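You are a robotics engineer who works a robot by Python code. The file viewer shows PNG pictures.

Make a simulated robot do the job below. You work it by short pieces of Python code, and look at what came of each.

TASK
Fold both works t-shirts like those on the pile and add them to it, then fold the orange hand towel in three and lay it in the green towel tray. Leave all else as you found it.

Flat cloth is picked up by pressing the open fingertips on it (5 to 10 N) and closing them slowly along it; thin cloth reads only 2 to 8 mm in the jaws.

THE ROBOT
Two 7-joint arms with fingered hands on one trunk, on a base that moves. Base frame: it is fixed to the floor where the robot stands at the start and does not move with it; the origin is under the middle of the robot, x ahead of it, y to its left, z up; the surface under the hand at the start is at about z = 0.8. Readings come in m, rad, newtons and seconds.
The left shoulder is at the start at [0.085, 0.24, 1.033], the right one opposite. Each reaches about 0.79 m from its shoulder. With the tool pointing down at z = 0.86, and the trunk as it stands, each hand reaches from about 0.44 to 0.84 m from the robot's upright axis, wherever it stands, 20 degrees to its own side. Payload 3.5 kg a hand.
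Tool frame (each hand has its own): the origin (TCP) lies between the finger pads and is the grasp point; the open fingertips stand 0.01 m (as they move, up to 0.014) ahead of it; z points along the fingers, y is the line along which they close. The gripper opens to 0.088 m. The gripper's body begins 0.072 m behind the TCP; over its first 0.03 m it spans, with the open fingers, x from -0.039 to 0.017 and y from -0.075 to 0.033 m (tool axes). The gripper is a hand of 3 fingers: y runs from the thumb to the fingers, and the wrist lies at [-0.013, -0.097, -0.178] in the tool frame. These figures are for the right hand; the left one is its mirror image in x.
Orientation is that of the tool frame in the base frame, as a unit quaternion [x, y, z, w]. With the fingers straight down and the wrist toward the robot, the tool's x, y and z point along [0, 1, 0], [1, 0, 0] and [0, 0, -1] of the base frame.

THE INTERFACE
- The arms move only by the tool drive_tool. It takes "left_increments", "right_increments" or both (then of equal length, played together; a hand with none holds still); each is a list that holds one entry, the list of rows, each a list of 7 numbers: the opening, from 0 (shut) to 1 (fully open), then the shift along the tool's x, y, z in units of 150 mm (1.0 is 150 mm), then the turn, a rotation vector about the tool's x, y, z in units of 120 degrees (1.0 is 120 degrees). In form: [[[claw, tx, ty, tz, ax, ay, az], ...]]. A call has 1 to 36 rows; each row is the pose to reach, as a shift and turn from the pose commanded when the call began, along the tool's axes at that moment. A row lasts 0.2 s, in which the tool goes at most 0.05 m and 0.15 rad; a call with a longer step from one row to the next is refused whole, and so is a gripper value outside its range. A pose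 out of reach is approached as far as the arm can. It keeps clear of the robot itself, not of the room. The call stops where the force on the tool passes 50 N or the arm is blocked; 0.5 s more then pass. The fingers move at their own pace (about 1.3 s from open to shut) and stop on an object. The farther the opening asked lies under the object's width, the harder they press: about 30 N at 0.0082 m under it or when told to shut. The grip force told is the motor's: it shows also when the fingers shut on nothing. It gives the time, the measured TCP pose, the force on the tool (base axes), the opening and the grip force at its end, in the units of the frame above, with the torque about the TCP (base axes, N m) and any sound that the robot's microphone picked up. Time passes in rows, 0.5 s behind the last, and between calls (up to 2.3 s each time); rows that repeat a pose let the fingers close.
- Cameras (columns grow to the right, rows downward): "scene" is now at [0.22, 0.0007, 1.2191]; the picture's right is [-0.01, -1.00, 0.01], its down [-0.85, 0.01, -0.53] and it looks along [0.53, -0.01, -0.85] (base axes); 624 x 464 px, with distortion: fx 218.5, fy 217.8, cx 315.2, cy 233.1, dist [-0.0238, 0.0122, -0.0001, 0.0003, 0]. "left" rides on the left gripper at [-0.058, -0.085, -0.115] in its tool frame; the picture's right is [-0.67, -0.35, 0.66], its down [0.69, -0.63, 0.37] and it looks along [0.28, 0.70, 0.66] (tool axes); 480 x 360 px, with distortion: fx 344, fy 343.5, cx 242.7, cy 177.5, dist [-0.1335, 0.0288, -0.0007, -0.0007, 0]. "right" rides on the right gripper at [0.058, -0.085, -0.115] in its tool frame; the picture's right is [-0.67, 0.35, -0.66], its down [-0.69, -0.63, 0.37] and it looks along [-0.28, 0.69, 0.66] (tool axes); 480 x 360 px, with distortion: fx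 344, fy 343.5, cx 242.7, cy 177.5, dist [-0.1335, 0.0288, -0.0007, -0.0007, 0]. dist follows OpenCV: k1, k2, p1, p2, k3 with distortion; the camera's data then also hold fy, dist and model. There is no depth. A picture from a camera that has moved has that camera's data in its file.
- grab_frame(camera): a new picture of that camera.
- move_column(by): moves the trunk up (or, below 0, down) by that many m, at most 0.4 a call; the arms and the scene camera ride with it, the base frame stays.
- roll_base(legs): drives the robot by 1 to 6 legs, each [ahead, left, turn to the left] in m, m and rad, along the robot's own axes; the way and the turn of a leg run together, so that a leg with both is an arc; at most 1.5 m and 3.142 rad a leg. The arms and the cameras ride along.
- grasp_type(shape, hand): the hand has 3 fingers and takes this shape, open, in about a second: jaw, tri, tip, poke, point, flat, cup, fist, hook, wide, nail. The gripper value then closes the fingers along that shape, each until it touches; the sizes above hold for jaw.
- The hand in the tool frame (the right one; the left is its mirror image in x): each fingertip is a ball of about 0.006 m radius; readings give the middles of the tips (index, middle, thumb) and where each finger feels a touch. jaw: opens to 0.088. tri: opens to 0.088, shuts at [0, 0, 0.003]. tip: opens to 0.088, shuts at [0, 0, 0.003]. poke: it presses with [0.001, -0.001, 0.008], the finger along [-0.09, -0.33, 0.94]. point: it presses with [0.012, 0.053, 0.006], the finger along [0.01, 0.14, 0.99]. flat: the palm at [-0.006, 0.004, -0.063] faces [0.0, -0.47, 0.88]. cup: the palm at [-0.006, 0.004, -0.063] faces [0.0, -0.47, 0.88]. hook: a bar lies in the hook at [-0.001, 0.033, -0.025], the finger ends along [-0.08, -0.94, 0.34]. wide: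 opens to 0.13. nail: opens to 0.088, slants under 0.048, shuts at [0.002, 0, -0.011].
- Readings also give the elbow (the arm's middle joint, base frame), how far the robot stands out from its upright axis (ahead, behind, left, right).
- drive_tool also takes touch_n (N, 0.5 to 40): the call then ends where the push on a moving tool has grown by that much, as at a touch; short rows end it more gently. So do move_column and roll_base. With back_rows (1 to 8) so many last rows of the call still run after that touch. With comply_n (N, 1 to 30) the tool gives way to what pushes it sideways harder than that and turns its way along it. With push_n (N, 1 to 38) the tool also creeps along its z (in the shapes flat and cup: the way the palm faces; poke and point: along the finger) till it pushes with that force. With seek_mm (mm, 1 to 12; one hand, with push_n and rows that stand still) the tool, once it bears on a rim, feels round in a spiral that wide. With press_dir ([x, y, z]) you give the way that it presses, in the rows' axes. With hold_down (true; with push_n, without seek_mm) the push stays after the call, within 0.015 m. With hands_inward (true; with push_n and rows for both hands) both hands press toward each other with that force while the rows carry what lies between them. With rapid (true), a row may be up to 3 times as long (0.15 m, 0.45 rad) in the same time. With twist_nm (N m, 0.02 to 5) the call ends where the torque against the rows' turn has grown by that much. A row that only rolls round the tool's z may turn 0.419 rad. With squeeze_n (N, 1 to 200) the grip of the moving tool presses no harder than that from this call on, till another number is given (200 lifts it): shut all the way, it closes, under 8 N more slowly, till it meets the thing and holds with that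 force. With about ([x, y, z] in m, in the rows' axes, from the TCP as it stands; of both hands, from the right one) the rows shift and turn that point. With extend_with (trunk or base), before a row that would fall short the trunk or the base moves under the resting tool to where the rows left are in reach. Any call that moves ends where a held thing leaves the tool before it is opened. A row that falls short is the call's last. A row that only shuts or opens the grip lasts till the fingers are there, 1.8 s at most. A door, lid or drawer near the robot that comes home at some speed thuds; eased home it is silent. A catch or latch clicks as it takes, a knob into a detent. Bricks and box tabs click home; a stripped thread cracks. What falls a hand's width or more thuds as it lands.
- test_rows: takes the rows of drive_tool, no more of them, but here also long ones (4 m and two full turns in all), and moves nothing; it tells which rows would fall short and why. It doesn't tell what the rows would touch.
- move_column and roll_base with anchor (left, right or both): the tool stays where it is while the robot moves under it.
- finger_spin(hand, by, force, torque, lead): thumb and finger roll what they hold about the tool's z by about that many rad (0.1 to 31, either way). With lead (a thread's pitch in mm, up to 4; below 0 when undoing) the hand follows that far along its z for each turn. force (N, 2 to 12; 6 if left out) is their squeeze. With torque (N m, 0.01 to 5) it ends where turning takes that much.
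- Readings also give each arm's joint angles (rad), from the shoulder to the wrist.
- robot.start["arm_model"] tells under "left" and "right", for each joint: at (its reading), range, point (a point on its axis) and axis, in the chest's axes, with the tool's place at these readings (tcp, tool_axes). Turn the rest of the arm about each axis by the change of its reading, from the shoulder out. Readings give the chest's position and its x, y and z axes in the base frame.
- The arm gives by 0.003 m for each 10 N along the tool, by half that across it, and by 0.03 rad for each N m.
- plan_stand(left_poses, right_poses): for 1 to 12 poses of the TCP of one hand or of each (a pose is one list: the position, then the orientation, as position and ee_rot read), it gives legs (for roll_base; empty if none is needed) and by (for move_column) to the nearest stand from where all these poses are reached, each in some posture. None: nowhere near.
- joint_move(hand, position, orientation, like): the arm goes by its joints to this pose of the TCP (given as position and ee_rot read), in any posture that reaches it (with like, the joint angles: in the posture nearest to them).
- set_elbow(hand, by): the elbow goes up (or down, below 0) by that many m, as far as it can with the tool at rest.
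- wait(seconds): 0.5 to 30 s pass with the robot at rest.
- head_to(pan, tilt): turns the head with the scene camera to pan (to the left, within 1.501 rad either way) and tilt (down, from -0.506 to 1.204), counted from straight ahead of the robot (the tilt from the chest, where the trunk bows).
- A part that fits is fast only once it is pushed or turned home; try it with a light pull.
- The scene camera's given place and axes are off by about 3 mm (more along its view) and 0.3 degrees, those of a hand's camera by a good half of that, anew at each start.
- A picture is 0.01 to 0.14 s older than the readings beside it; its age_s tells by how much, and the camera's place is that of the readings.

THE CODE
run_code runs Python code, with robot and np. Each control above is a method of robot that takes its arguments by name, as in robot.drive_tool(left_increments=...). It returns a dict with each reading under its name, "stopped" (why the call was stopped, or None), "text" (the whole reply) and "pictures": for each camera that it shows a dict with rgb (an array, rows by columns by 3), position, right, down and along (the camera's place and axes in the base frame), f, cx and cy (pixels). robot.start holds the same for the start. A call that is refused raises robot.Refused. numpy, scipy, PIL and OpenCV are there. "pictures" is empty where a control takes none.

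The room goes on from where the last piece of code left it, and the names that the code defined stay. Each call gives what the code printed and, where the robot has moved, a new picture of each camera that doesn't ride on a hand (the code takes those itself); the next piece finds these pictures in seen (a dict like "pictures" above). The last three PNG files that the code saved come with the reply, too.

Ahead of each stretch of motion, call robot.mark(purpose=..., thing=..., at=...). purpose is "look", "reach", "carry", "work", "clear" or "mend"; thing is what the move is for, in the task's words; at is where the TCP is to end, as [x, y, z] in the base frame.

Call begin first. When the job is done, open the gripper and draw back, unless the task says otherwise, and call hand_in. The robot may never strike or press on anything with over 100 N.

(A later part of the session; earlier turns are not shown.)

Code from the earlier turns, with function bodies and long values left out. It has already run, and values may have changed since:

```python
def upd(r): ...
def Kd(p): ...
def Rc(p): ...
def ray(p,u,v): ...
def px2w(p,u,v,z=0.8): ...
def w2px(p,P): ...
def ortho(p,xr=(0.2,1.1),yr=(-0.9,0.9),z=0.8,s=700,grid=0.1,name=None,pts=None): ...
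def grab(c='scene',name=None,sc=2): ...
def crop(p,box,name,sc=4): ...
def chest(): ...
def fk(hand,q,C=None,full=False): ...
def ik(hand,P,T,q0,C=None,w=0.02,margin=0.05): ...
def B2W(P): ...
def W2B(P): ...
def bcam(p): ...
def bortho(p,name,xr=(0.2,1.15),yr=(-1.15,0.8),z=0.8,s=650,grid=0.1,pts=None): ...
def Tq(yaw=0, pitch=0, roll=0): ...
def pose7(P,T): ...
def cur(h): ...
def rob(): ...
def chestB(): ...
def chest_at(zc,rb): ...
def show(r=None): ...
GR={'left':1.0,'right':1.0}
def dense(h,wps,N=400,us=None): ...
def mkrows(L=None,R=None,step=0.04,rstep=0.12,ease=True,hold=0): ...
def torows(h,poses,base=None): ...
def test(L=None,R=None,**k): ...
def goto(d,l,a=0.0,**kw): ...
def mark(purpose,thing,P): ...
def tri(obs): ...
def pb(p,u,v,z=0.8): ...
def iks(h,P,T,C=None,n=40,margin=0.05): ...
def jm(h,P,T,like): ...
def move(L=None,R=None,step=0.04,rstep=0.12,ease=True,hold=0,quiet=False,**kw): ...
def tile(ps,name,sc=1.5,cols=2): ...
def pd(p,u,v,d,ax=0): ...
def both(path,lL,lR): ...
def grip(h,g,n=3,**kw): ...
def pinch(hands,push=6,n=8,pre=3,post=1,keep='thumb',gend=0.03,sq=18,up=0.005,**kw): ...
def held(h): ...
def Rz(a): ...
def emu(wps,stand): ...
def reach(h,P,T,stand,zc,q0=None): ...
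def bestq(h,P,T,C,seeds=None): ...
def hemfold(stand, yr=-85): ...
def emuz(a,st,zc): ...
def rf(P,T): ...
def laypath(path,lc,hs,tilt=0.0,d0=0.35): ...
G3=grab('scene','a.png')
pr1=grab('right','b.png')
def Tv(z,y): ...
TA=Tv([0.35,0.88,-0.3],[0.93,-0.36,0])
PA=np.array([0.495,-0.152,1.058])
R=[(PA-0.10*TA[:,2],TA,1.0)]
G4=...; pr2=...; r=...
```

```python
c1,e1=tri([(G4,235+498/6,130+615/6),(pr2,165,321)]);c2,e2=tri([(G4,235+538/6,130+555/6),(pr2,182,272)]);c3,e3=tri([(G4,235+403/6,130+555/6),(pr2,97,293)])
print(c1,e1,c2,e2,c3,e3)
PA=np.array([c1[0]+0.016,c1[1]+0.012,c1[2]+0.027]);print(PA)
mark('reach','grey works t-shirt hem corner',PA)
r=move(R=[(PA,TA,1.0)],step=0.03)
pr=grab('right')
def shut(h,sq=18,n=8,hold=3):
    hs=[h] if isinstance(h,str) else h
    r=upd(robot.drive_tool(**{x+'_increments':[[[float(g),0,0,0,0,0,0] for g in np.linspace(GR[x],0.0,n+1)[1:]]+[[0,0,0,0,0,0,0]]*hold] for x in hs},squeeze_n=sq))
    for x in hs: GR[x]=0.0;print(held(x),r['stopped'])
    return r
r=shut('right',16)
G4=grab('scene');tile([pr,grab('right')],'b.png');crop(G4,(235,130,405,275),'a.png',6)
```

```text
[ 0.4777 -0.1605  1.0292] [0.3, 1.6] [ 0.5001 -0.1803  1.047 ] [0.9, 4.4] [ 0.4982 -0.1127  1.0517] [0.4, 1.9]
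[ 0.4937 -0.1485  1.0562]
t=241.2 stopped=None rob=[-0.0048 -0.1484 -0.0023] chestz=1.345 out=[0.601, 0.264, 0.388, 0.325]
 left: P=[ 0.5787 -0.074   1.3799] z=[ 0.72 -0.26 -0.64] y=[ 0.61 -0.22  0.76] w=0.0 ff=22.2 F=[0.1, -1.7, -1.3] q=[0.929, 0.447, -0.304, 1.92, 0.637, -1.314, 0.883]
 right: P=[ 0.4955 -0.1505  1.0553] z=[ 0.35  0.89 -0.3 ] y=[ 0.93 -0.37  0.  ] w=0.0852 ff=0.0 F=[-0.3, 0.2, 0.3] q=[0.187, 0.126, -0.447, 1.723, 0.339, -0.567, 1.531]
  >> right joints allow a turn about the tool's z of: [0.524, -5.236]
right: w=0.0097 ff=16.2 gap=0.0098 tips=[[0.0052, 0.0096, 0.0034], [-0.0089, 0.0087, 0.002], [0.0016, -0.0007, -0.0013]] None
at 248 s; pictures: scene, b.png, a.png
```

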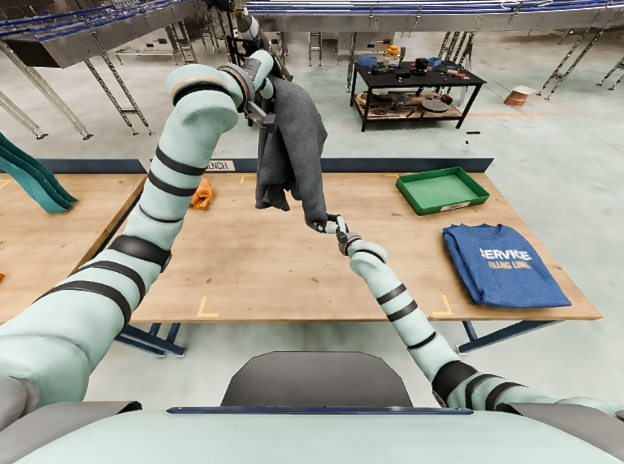

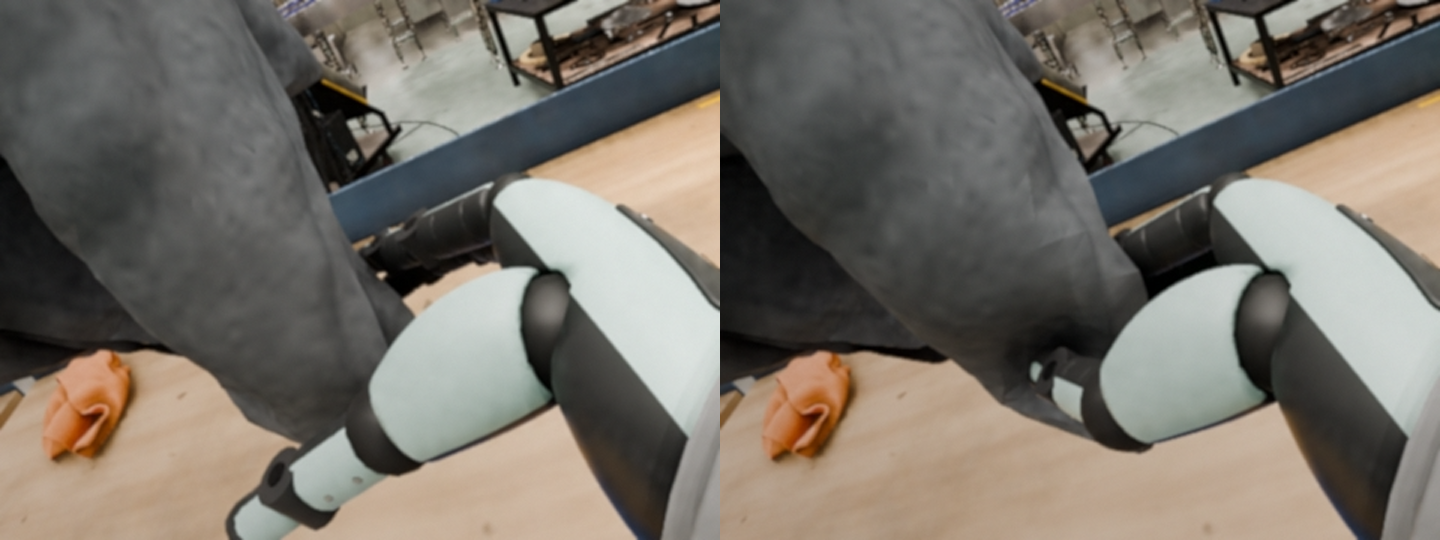

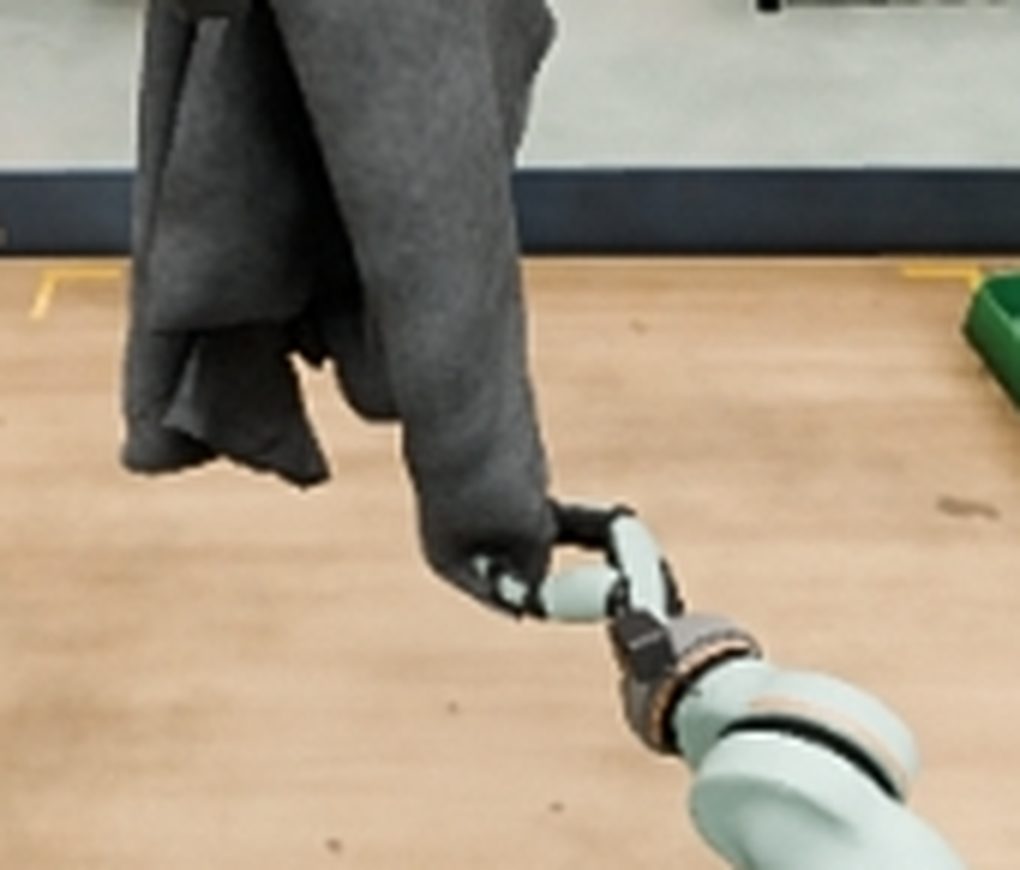

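```python
R=[([0.50,-0.25,1.22],Tv([0.55,0.55,-0.6],[0.8,-0.2,0.5])),([0.54,-0.30,1.42],Tq(15,55)),([0.56,-0.26,1.60],Tq(15,70))]
L=[([0.59,-0.07,1.38],Tq(-20,45)),([0.60,-0.07,1.36],Tq(-20,35)),([0.60,-0.12,1.35],Tq(-20,25))]
r=test(L=L,R=R)
if 'every row' in r['text']:
    mark('work','grey works t-shirt',[0.56,-0.26,1.60])
    r=move(L=L,R=R,step=0.035);print(held('right'))
    pa=grab('scene')
    mark('clear','grey works t-shirt',[0.45,0.08,1.25])
    r=move(L=[([0.60,-0.115,1.355],Tq(-20,20),0.8),([0.55,0.0,1.37],Tq(-25,20),1.0),([0.45,0.10,1.22],Tq(-45,30),1.0)],step=0.035)
    print(held('right'))
    G5=grab('scene','a.png');pl=grab('left');tile([pa,pl,grab('right')],'b.png')
```

```text
19 rows: every row is in reach
left fingertips at the last pose, as now bent (base frame): [[0.612, -0.074, 1.348], [0.615, -0.06, 1.346], [0.595, -0.062, 1.338]]
right fingertips at the last pose, as now bent (base frame): [[0.585, -0.204, 1.608], [0.589, -0.218, 1.607], [0.58, -0.21, 1.599]]
t=252.8 stopped=None rob=[-0.0048 -0.1484 -0.0023] chestz=1.346 out=[0.63, 0.264, 0.335, 0.418]
 left: P=[ 0.5997 -0.1213  1.349 ] z=[ 0.4  -0.15 -0.91] y=[ 0.85 -0.31  0.43] w=0.0 ff=21.9 F=[0.4, -1.1, -1.7] q=[1.197, 0.353, -0.374, 1.573, 0.988, -1.709, 0.991]
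 right: P=[ 0.5608 -0.2611  1.6005] z=[ 0.91  0.24 -0.34] y=[0.33 0.08 0.94] w=0.0071 ff=16.3 F=[-0.1, 0.1, -0.6] q=[1.323, 0.668, -0.312, 1.827, 0.616, -1.26, 1.072]
  >> left joints allow a turn about the tool's z of: [1.745, -1.92]
  >> right joints allow a turn about the tool's z of: [1.745, -4.712]
right: w=0.0071 ff=16.3 gap=0.0088 tips=[[0.0052, 0.0096, 0.0034], [-0.0095, 0.0067, 0.0024], [0.0016, -0.0007, -0.0013]]
t=257.0 stopped=None rob=[-0.0048 -0.1484 -0.0023] chestz=1.345 out=[0.58, 0.264, 0.453, 0.416]
 left: P=[0.4498 0.1007 1.2203] z=[ 0.35 -0.35 -0.87] y=[ 0.61 -0.61  0.5 ] w=0.0825 ff=0.1 F=[-0.1, -0.3, -0.8] q=[0.353, 0.518, 0.321, 2.073, 1.765, -1.733, 0.143]
 right: P=[ 0.5621 -0.26    1.5984] z=[ 0.91  0.24 -0.34] y=[0.33 0.08 0.94] w=0.0069 ff=16.1 F=[0.6, 0.0, -0.8] q=[1.325, 0.668, -0.314, 1.822, 0.614, -1.255, 1.07]
  >> left joints allow a turn about the tool's z of: [4.363, -1.571]
right: w=0.0069 ff=16.1 gap=0.0092 tips=[[0.0052, 0.0096, 0.0034], [-0.0095, 0.0067, 0.0024], [-0.0004, -0.0011, -0.001]]
at 258 s; pictures: scene, a.png, b.png
```

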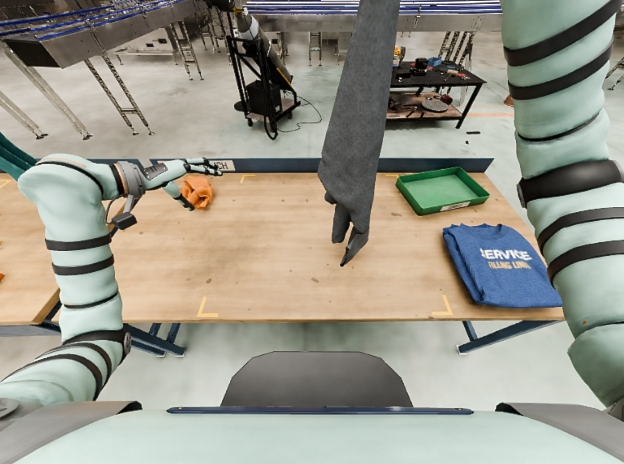

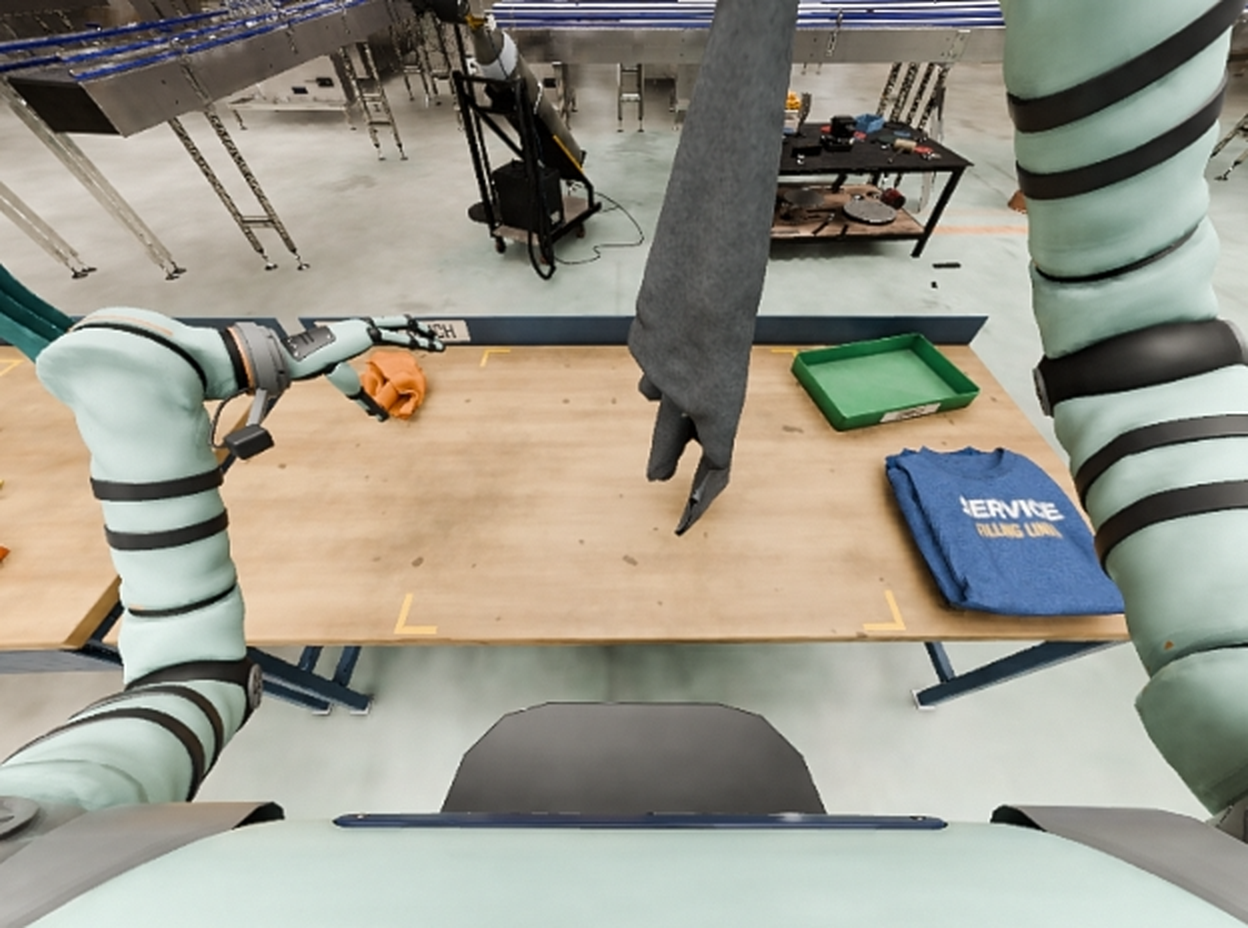

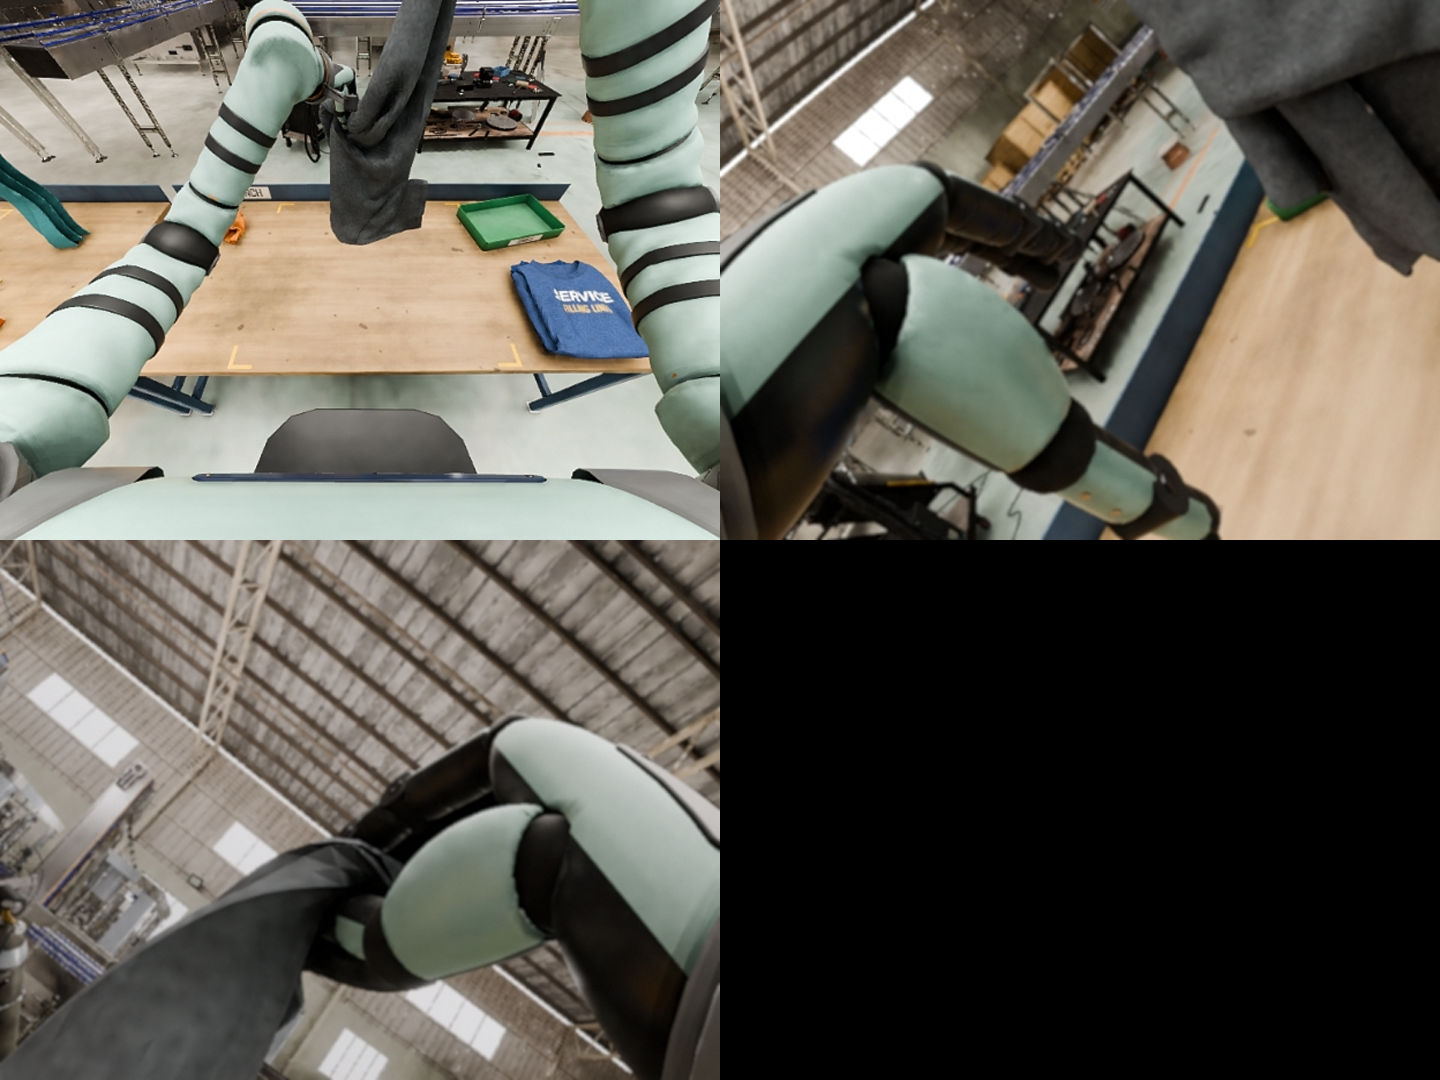

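```python
TB=Tv([0.1,-0.97,-0.2],[0.97,0.1,0.1])
L=[([0.40,-0.04,1.13],TB,1.0)]
r=test(L=L)
if 'every row' in r['text']:
    mark('reach','grey works t-shirt shoulder',[0.5,-0.2,1.05])
    r=move(L=L,step=0.035)
G6=grab('scene');pl3=grab('left','b.png',2.6);crop(G6,(290,110,410,280),'a.png',6)
```

```text
14 rows: every row is in reach
left fingertips at the last pose, as now bent (base frame): [[0.451, 0.001, 1.14], [0.453, 0.002, 1.126], [0.354, -0.015, 1.126]]
t=264.0 stopped=None rob=[-0.0048 -0.1484 -0.0023] chestz=1.345 out=[0.58, 0.264, 0.36, 0.417]
 left: P=[ 0.4006 -0.0392  1.1304] z=[ 0.1  -0.97 -0.2 ] y=[0.99 0.08 0.1 ] w=0.0825 ff=0.1 F=[-0.3, -1.1, 0.3] q=[-0.066, 0.215, -0.023, 2.094, 1.496, -1.009, 0.77]
 right: P=[ 0.5601 -0.2614  1.6002] z=[ 0.91  0.24 -0.34] y=[0.33 0.08 0.94] w=0.0069 ff=16.3 F=[0.4, -0.5, -1.3] q=[1.323, 0.667, -0.314, 1.82, 0.613, -1.251, 1.07]
  >> left joints allow a turn about the tool's z of: [1.92, -1.571]
at 264 s; pictures: scene, b.png, a.png
```

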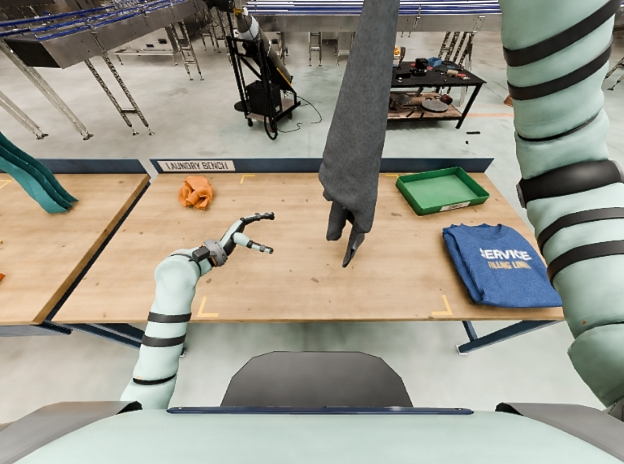

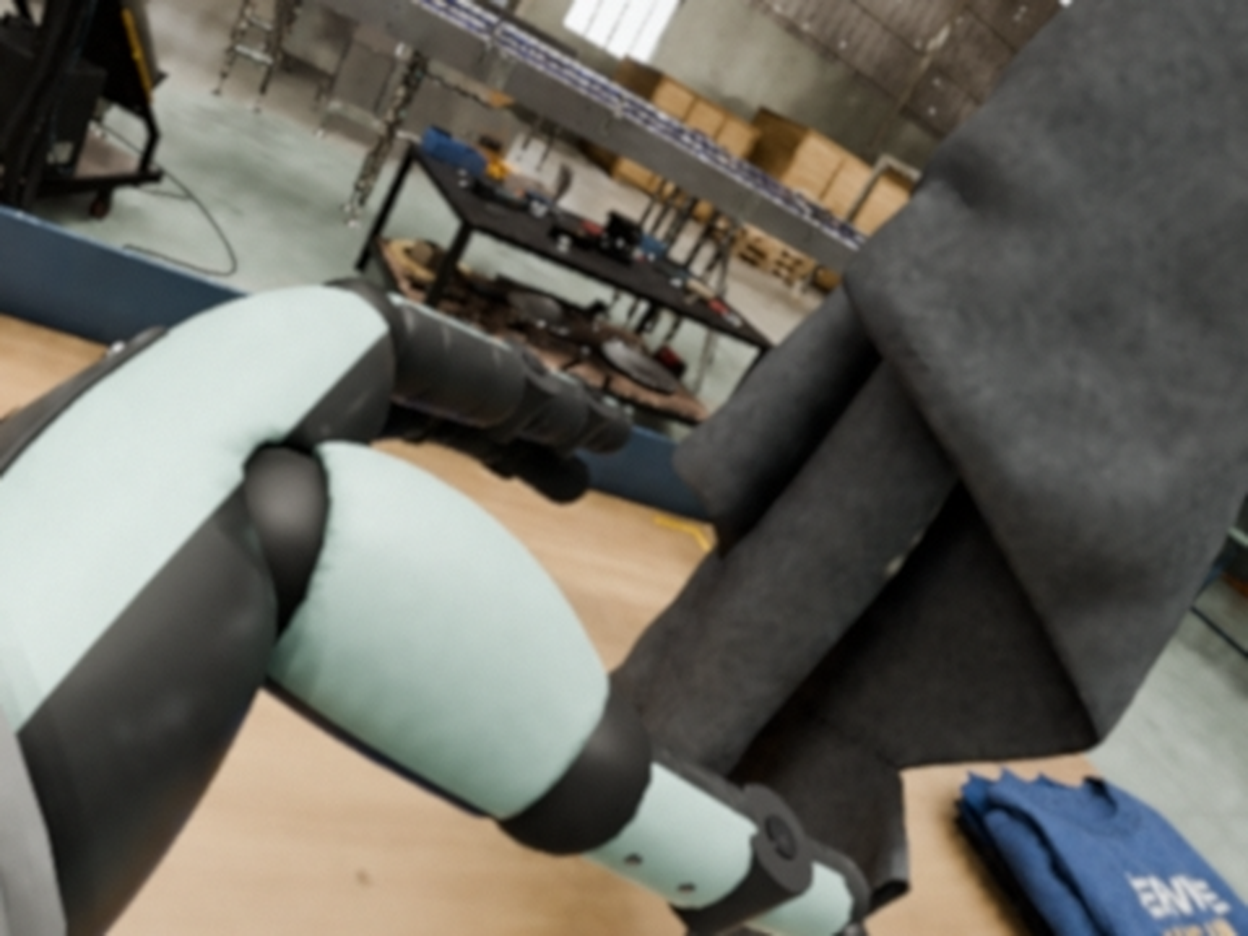

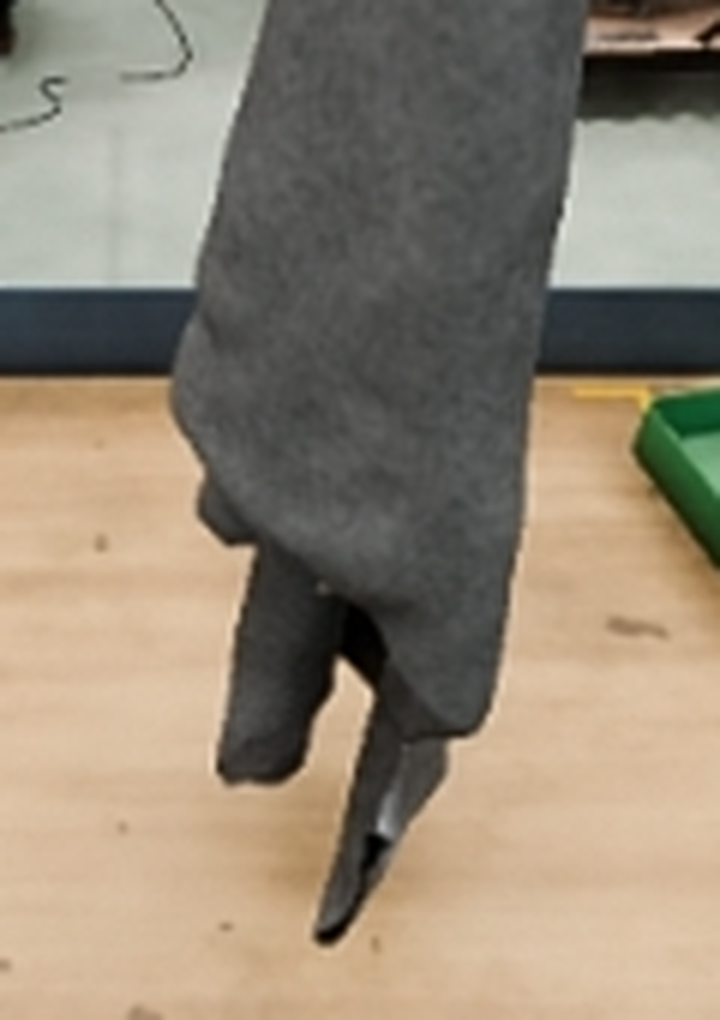

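```python
H=cur('right')[0]
def sc6(x,y): return (290+x/6,110+y/6)
for nm,a,b in(('B',(175,390),(845,280)),('sleeve',(198,505),(675,462)),('sleeve2',(235,545),(722,550)),('foldpt',(475,732),(1100,745)),('print',(322,587),(895,567)),('cuff',(385,838),(905,890)),('col',(222,775),(612,680))):
    X,e=tri([(G6,*sc6(*a)),(pl3,b[0]/2.6,b[1]/2.6)]);print(nm,X,e,np.linalg.norm(X-H).round(3))
im=np.clip((pl3['rgb']/255.)**0.6*1.25,0,1)*255
crop({'rgb':im.astype(np.uint8)},(220,40,480,360),'a.png',4)
```

```text
B [ 0.5596 -0.1624  1.182 ] [0.6, 1.7] 0.43
sleeve [ 0.6083 -0.177   1.0708] [0.8, 2.3] 0.538
sleeve2 [ 0.5823 -0.1996  1.0555] [1.6, 4.4] 0.549
foldpt [ 0.4368 -0.2982  1.0869] [0.8, 2.3] 0.529
print [ 0.5207 -0.2349  1.095 ] [0.7, 1.9] 0.507
cuff [ 0.4425 -0.2717  0.9916] [0.6, 1.8] 0.62
col [ 0.533  -0.1814  0.9698] [9.0, 27.4] 0.636
at 264 s; pictures: a.png
```

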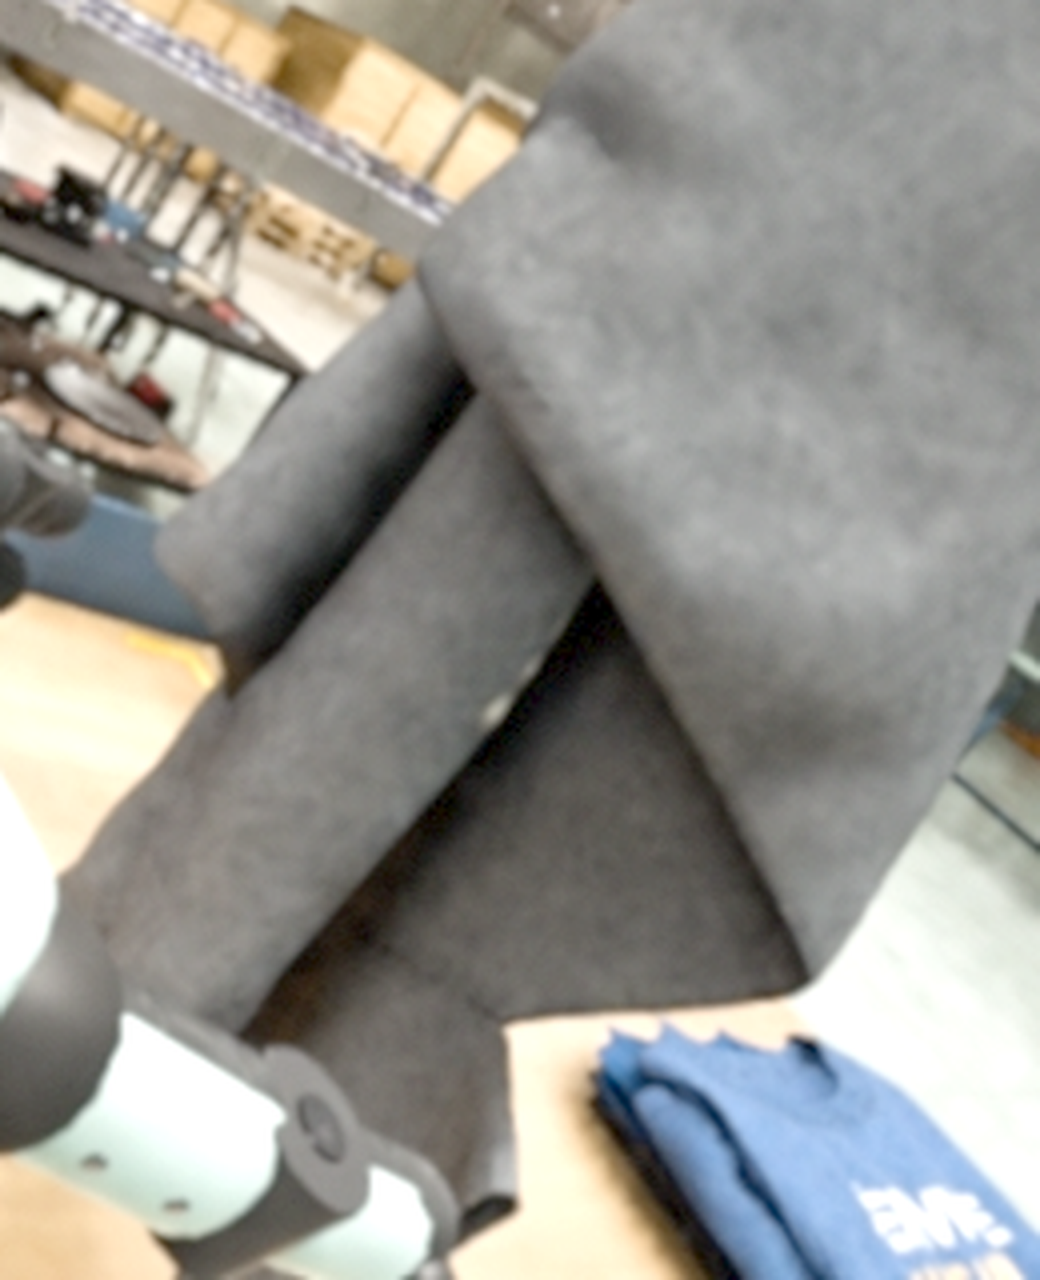

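```python
TB=Tv([0.0,-0.98,-0.2],[1,0,0])
L=[([0.52,-0.02,1.11],Tv([0.05,-0.98,-0.2],[1,0,0]),0.85),([0.60,-0.075,1.10],TB,0.7)]
r=test(L=L+[([0.60,-0.19,1.08],TB,0.7)])
if 'every row' in r['text']:
    mark('reach','grey works t-shirt sleeve',[0.6,-0.19,1.08])
    r=move(L=L,step=0.035)
def bright(p,g=0.6,k=1.2):
    q=dict(p);q['rgb']=(np.clip((p['rgb']/255.)**g*k,0,1)*255).astype(np.uint8);return q
G7=grab('scene');pl4=grab('left');crop(bright(pl4),(0,0,480,360),'b.png',2.6);crop(bright(G7),(250,110,410,280),'a.png',6)
```

```text
11 rows: every row is in reach
left fingertips at the last pose, as now bent (base frame): [[0.664, -0.136, 1.085], [0.664, -0.135, 1.07], [0.565, -0.143, 1.08]]
t=267.2 stopped=None rob=[-0.0048 -0.1484 -0.0023] chestz=1.344 out=[0.663, 0.264, 0.338, 0.417]
 left: P=[ 0.5995 -0.0751  1.0992] z=[-0.   -0.98 -0.2 ] y=[ 1. -0.  0.] w=0.0592 ff=0.0 F=[0.6, -0.5, 0.0] q=[0.607, 0.208, -0.04, 1.108, 1.752, -0.977, 0.438]
 right: P=[ 0.5599 -0.2616  1.6006] z=[ 0.91  0.24 -0.34] y=[0.33 0.08 0.94] w=0.0069 ff=15.7 F=[0.7, 0.0, -0.8] q=[1.325, 0.668, -0.314, 1.826, 0.616, -1.258, 1.072]
  >> left joints allow a turn about the tool's z of: [0.698, -1.745]
at 267 s; pictures: scene, b.png, a.png
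```

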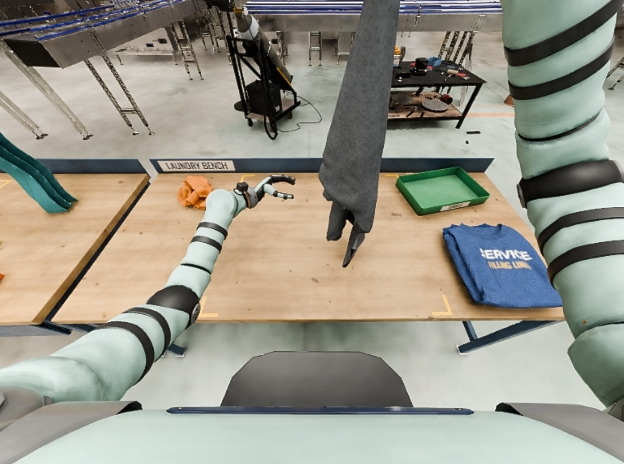

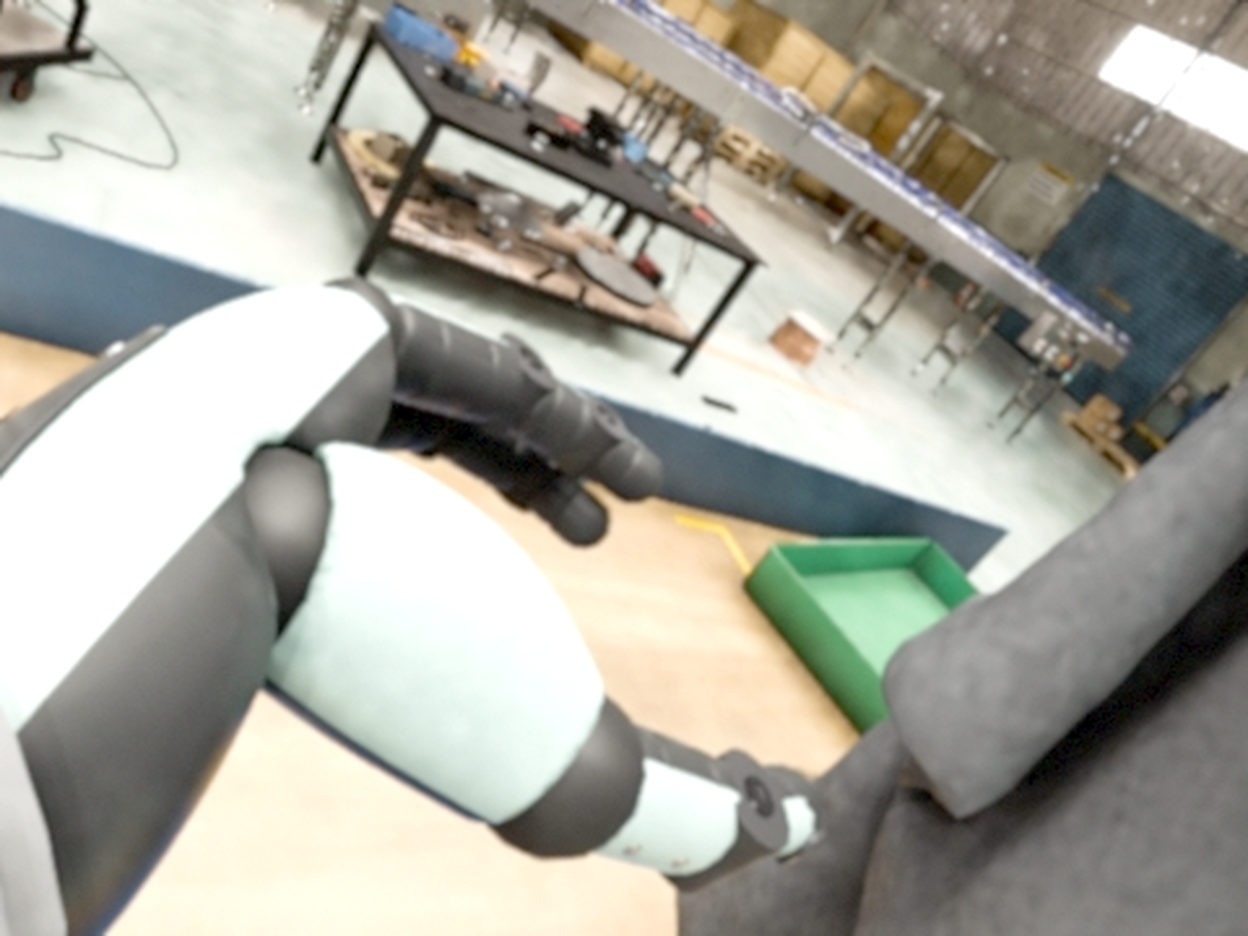

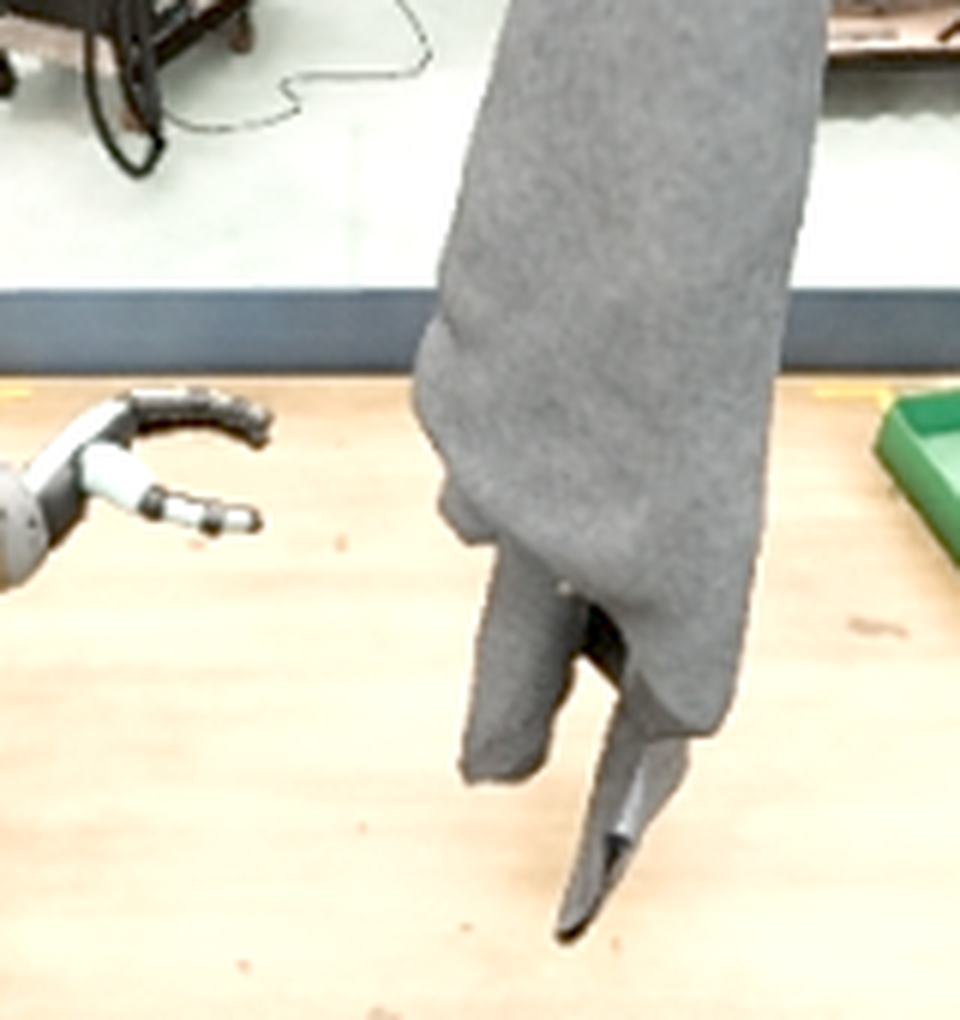

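```python
c1,e1=tri([(G7,250+472/6,110+543/6),(pl4,960/2.6,818/2.6)]);c2,e2=tri([(G7,250+438/6,110+503/6),(pl4,886/2.6,690/2.6),(pl3,675/2.6,462/2.6)])
print(c1,e1,c2,e2)
PB=np.array([(c1[0]+c2[0])/2+0.002,min(c1[1],c2[1])-0.012,(c1[2]+c2[2])/2+0.018]);print(PB)
mark('reach','grey works t-shirt sleeve',PB)
r=move(L=[(PB,TB,0.66)],step=0.025)
pl=grab('left');G7b=grab('scene')
tile([bright(pl)],'b.png',sc=2.4,cols=1);crop(bright(G7b),(250,110,410,280),'a.png',6)
```

```text
[ 0.5839 -0.1958  1.0615] [0.2, 0.9] [ 0.6135 -0.1784  1.0703] [1.3, 5.5, 0.6]
[ 0.6007 -0.2078  1.0839]
t=269.4 stopped=None rob=[-0.0048 -0.1484 -0.0023] chestz=1.345 out=[0.664, 0.264, 0.302, 0.418]
 left: P=[ 0.6016 -0.2082  1.0839] z=[-0.   -0.98 -0.2 ] y=[ 1. -0.  0.] w=0.0589 ff=0.1 F=[0.2, 0.4, 0.3] q=[0.717, 0.044, -0.25, 0.942, 1.669, -0.653, 0.325]
 right: P=[ 0.5612 -0.2617  1.599 ] z=[ 0.91  0.25 -0.34] y=[0.33 0.08 0.94] w=0.0069 ff=16.2 F=[1.2, 0.1, -1.5] q=[1.323, 0.668, -0.314, 1.827, 0.614, -1.258, 1.072]
  >> left joints allow a turn about the tool's z of: [0.0, 0.0]
at 270 s; pictures: scene, b.png, a.png
```

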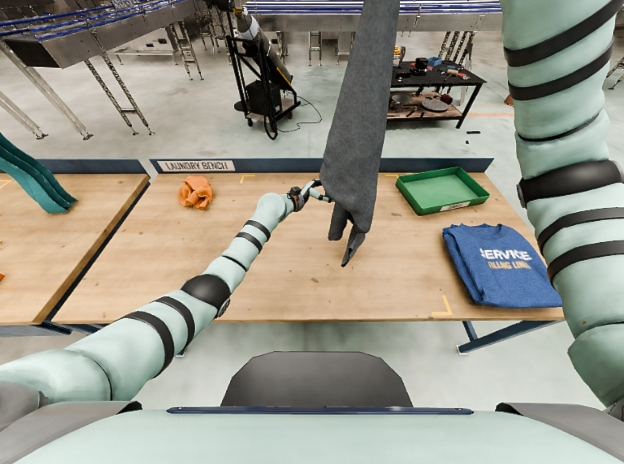

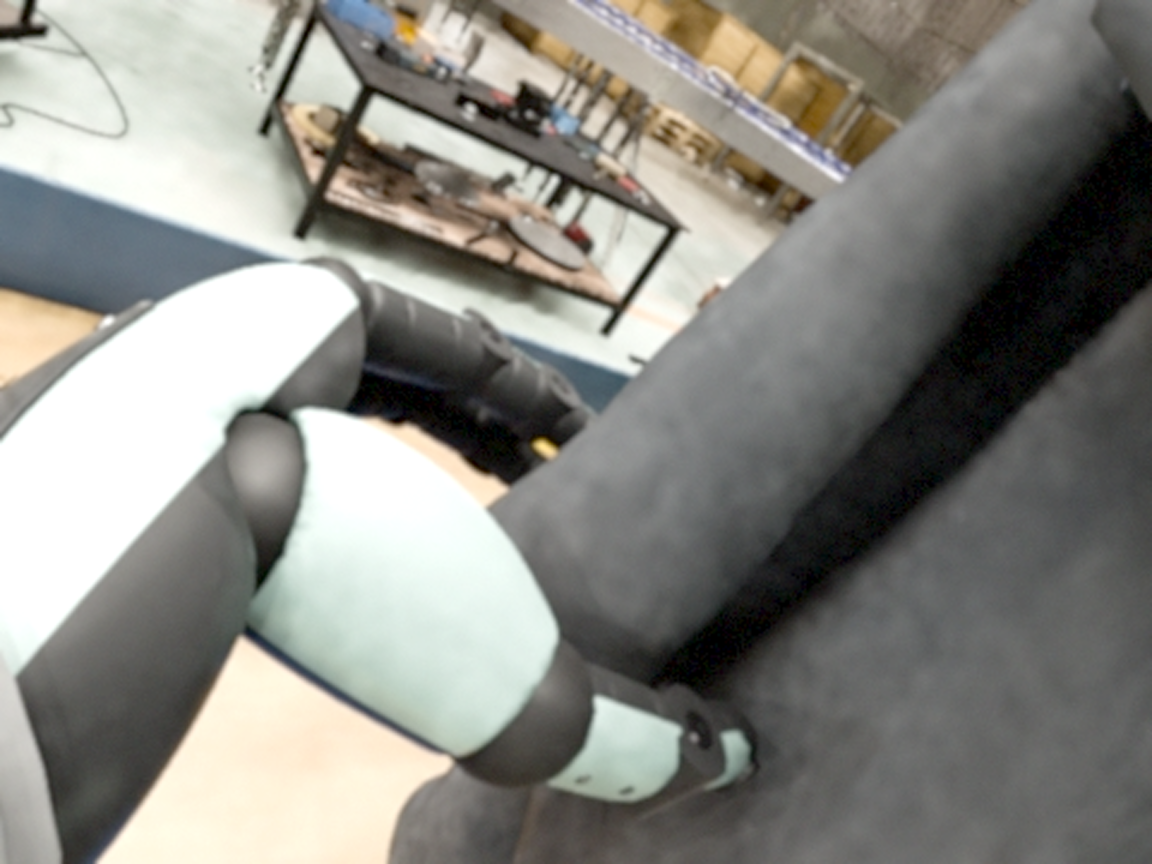

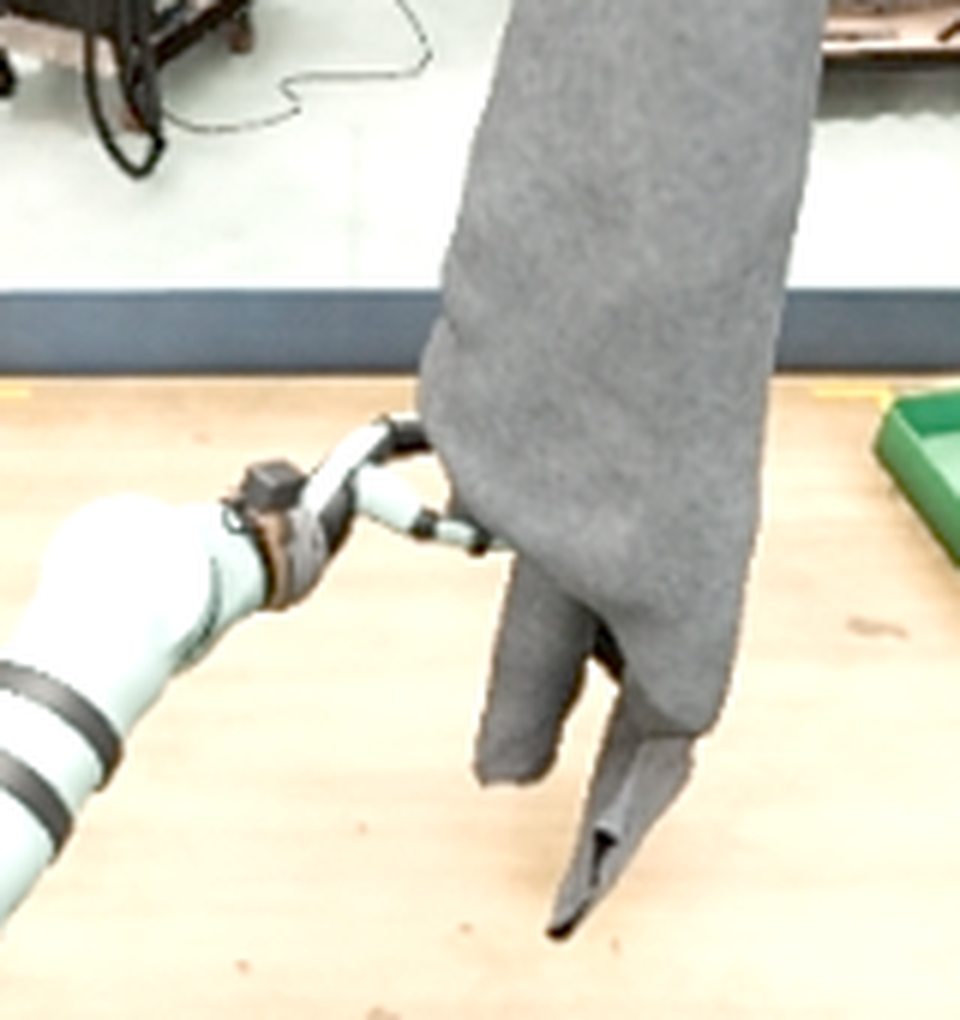

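```python
P,T=cur('left')
r=move(L=[(P+[0.002,0.006,0],T,0.3)],quiet=True,squeeze_n=16)
r=shut('left',16,n=4,hold=3)
pl=grab('left')
mark('work','grey works t-shirt',[0.62,0.05,1.55])
L=[([0.60,-0.08,1.15],Tv([0.1,-0.9,-0.4],[1,0,0])),([0.60,0.03,1.33],Tv([0.55,-0.5,-0.65],[0.8,0.1,0.55])),([0.61,0.04,1.56],Tq(-15,60))]
R=[([0.57,-0.30,1.58],Tq(15,68)),([0.59,-0.37,1.53],Tq(12,64)),([0.61,-0.43,1.46],Tq(10,60))]
r=test(L=L,R=R)
if 'every row' in r['text']:
    r=move(L=L,R=R,step=0.035)
    print(held('left'));print(held('right'))
G8=grab('scene');crop(bright(G8),(150,0,480,300),'a.png',3.6);tile([bright(pl),bright(grab('left')),bright(grab('right'))],'b.png')
```

```text
left: w=0.0081 ff=16.0 gap=0.0136 tips=[[-0.0042, 0.0109, 0.0022], [0.0099, 0.0092, 0.0022], [-0.0004, -0.0036, 0.0011]] None
18 rows: every row is in reach
left fingertips at the last pose, as now bent (base frame): [[0.611, 0.092, 1.567], [0.612, 0.106, 1.566], [0.603, 0.096, 1.556]]
right fingertips at the last pose, as now bent (base frame): [[0.651, -0.367, 1.468], [0.652, -0.382, 1.466], [0.644, -0.373, 1.46]]
t=279.6 stopped=None rob=[-0.0048 -0.1484 -0.0023] chestz=1.345 out=[0.633, 0.264, 0.473, 0.527]
 left: P=[0.6122 0.0424 1.56  ] z=[ 0.84 -0.22 -0.5 ] y=[ 0.49 -0.12  0.87] w=0.0071 ff=15.4 F=[-0.1, -0.3, -0.9] q=[1.255, 0.846, -0.283, 1.66, 0.888, -1.121, 0.859]
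 right: P=[ 0.6102 -0.4297  1.4602] z=[ 0.85  0.15 -0.5 ] y=[0.49 0.09 0.86] w=0.0069 ff=16.3 F=[-0.1, 0.1, -0.2] q=[0.895, 0.958, -0.183, 1.791, 0.778, -0.913, 0.822]
  >> left joints allow a turn about the tool's z of: [2.094, -2.443]
  >> right joints allow a turn about the tool's z of: [2.967, -0.349]
left: w=0.0071 ff=15.4 gap=0.0125 tips=[[-0.0034, 0.0102, 0.0023], [0.0092, 0.009, 0.0015], [-0.0014, -0.0029, 0.0017]]
right: w=0.0069 ff=16.3 gap=0.0095 tips=[[0.0052, 0.0096, 0.0034], [-0.0095, 0.0067, 0.0024], [0.0009, -0.0014, 0.0001]]
at 281 s; pictures: scene, a.png, b.png
```

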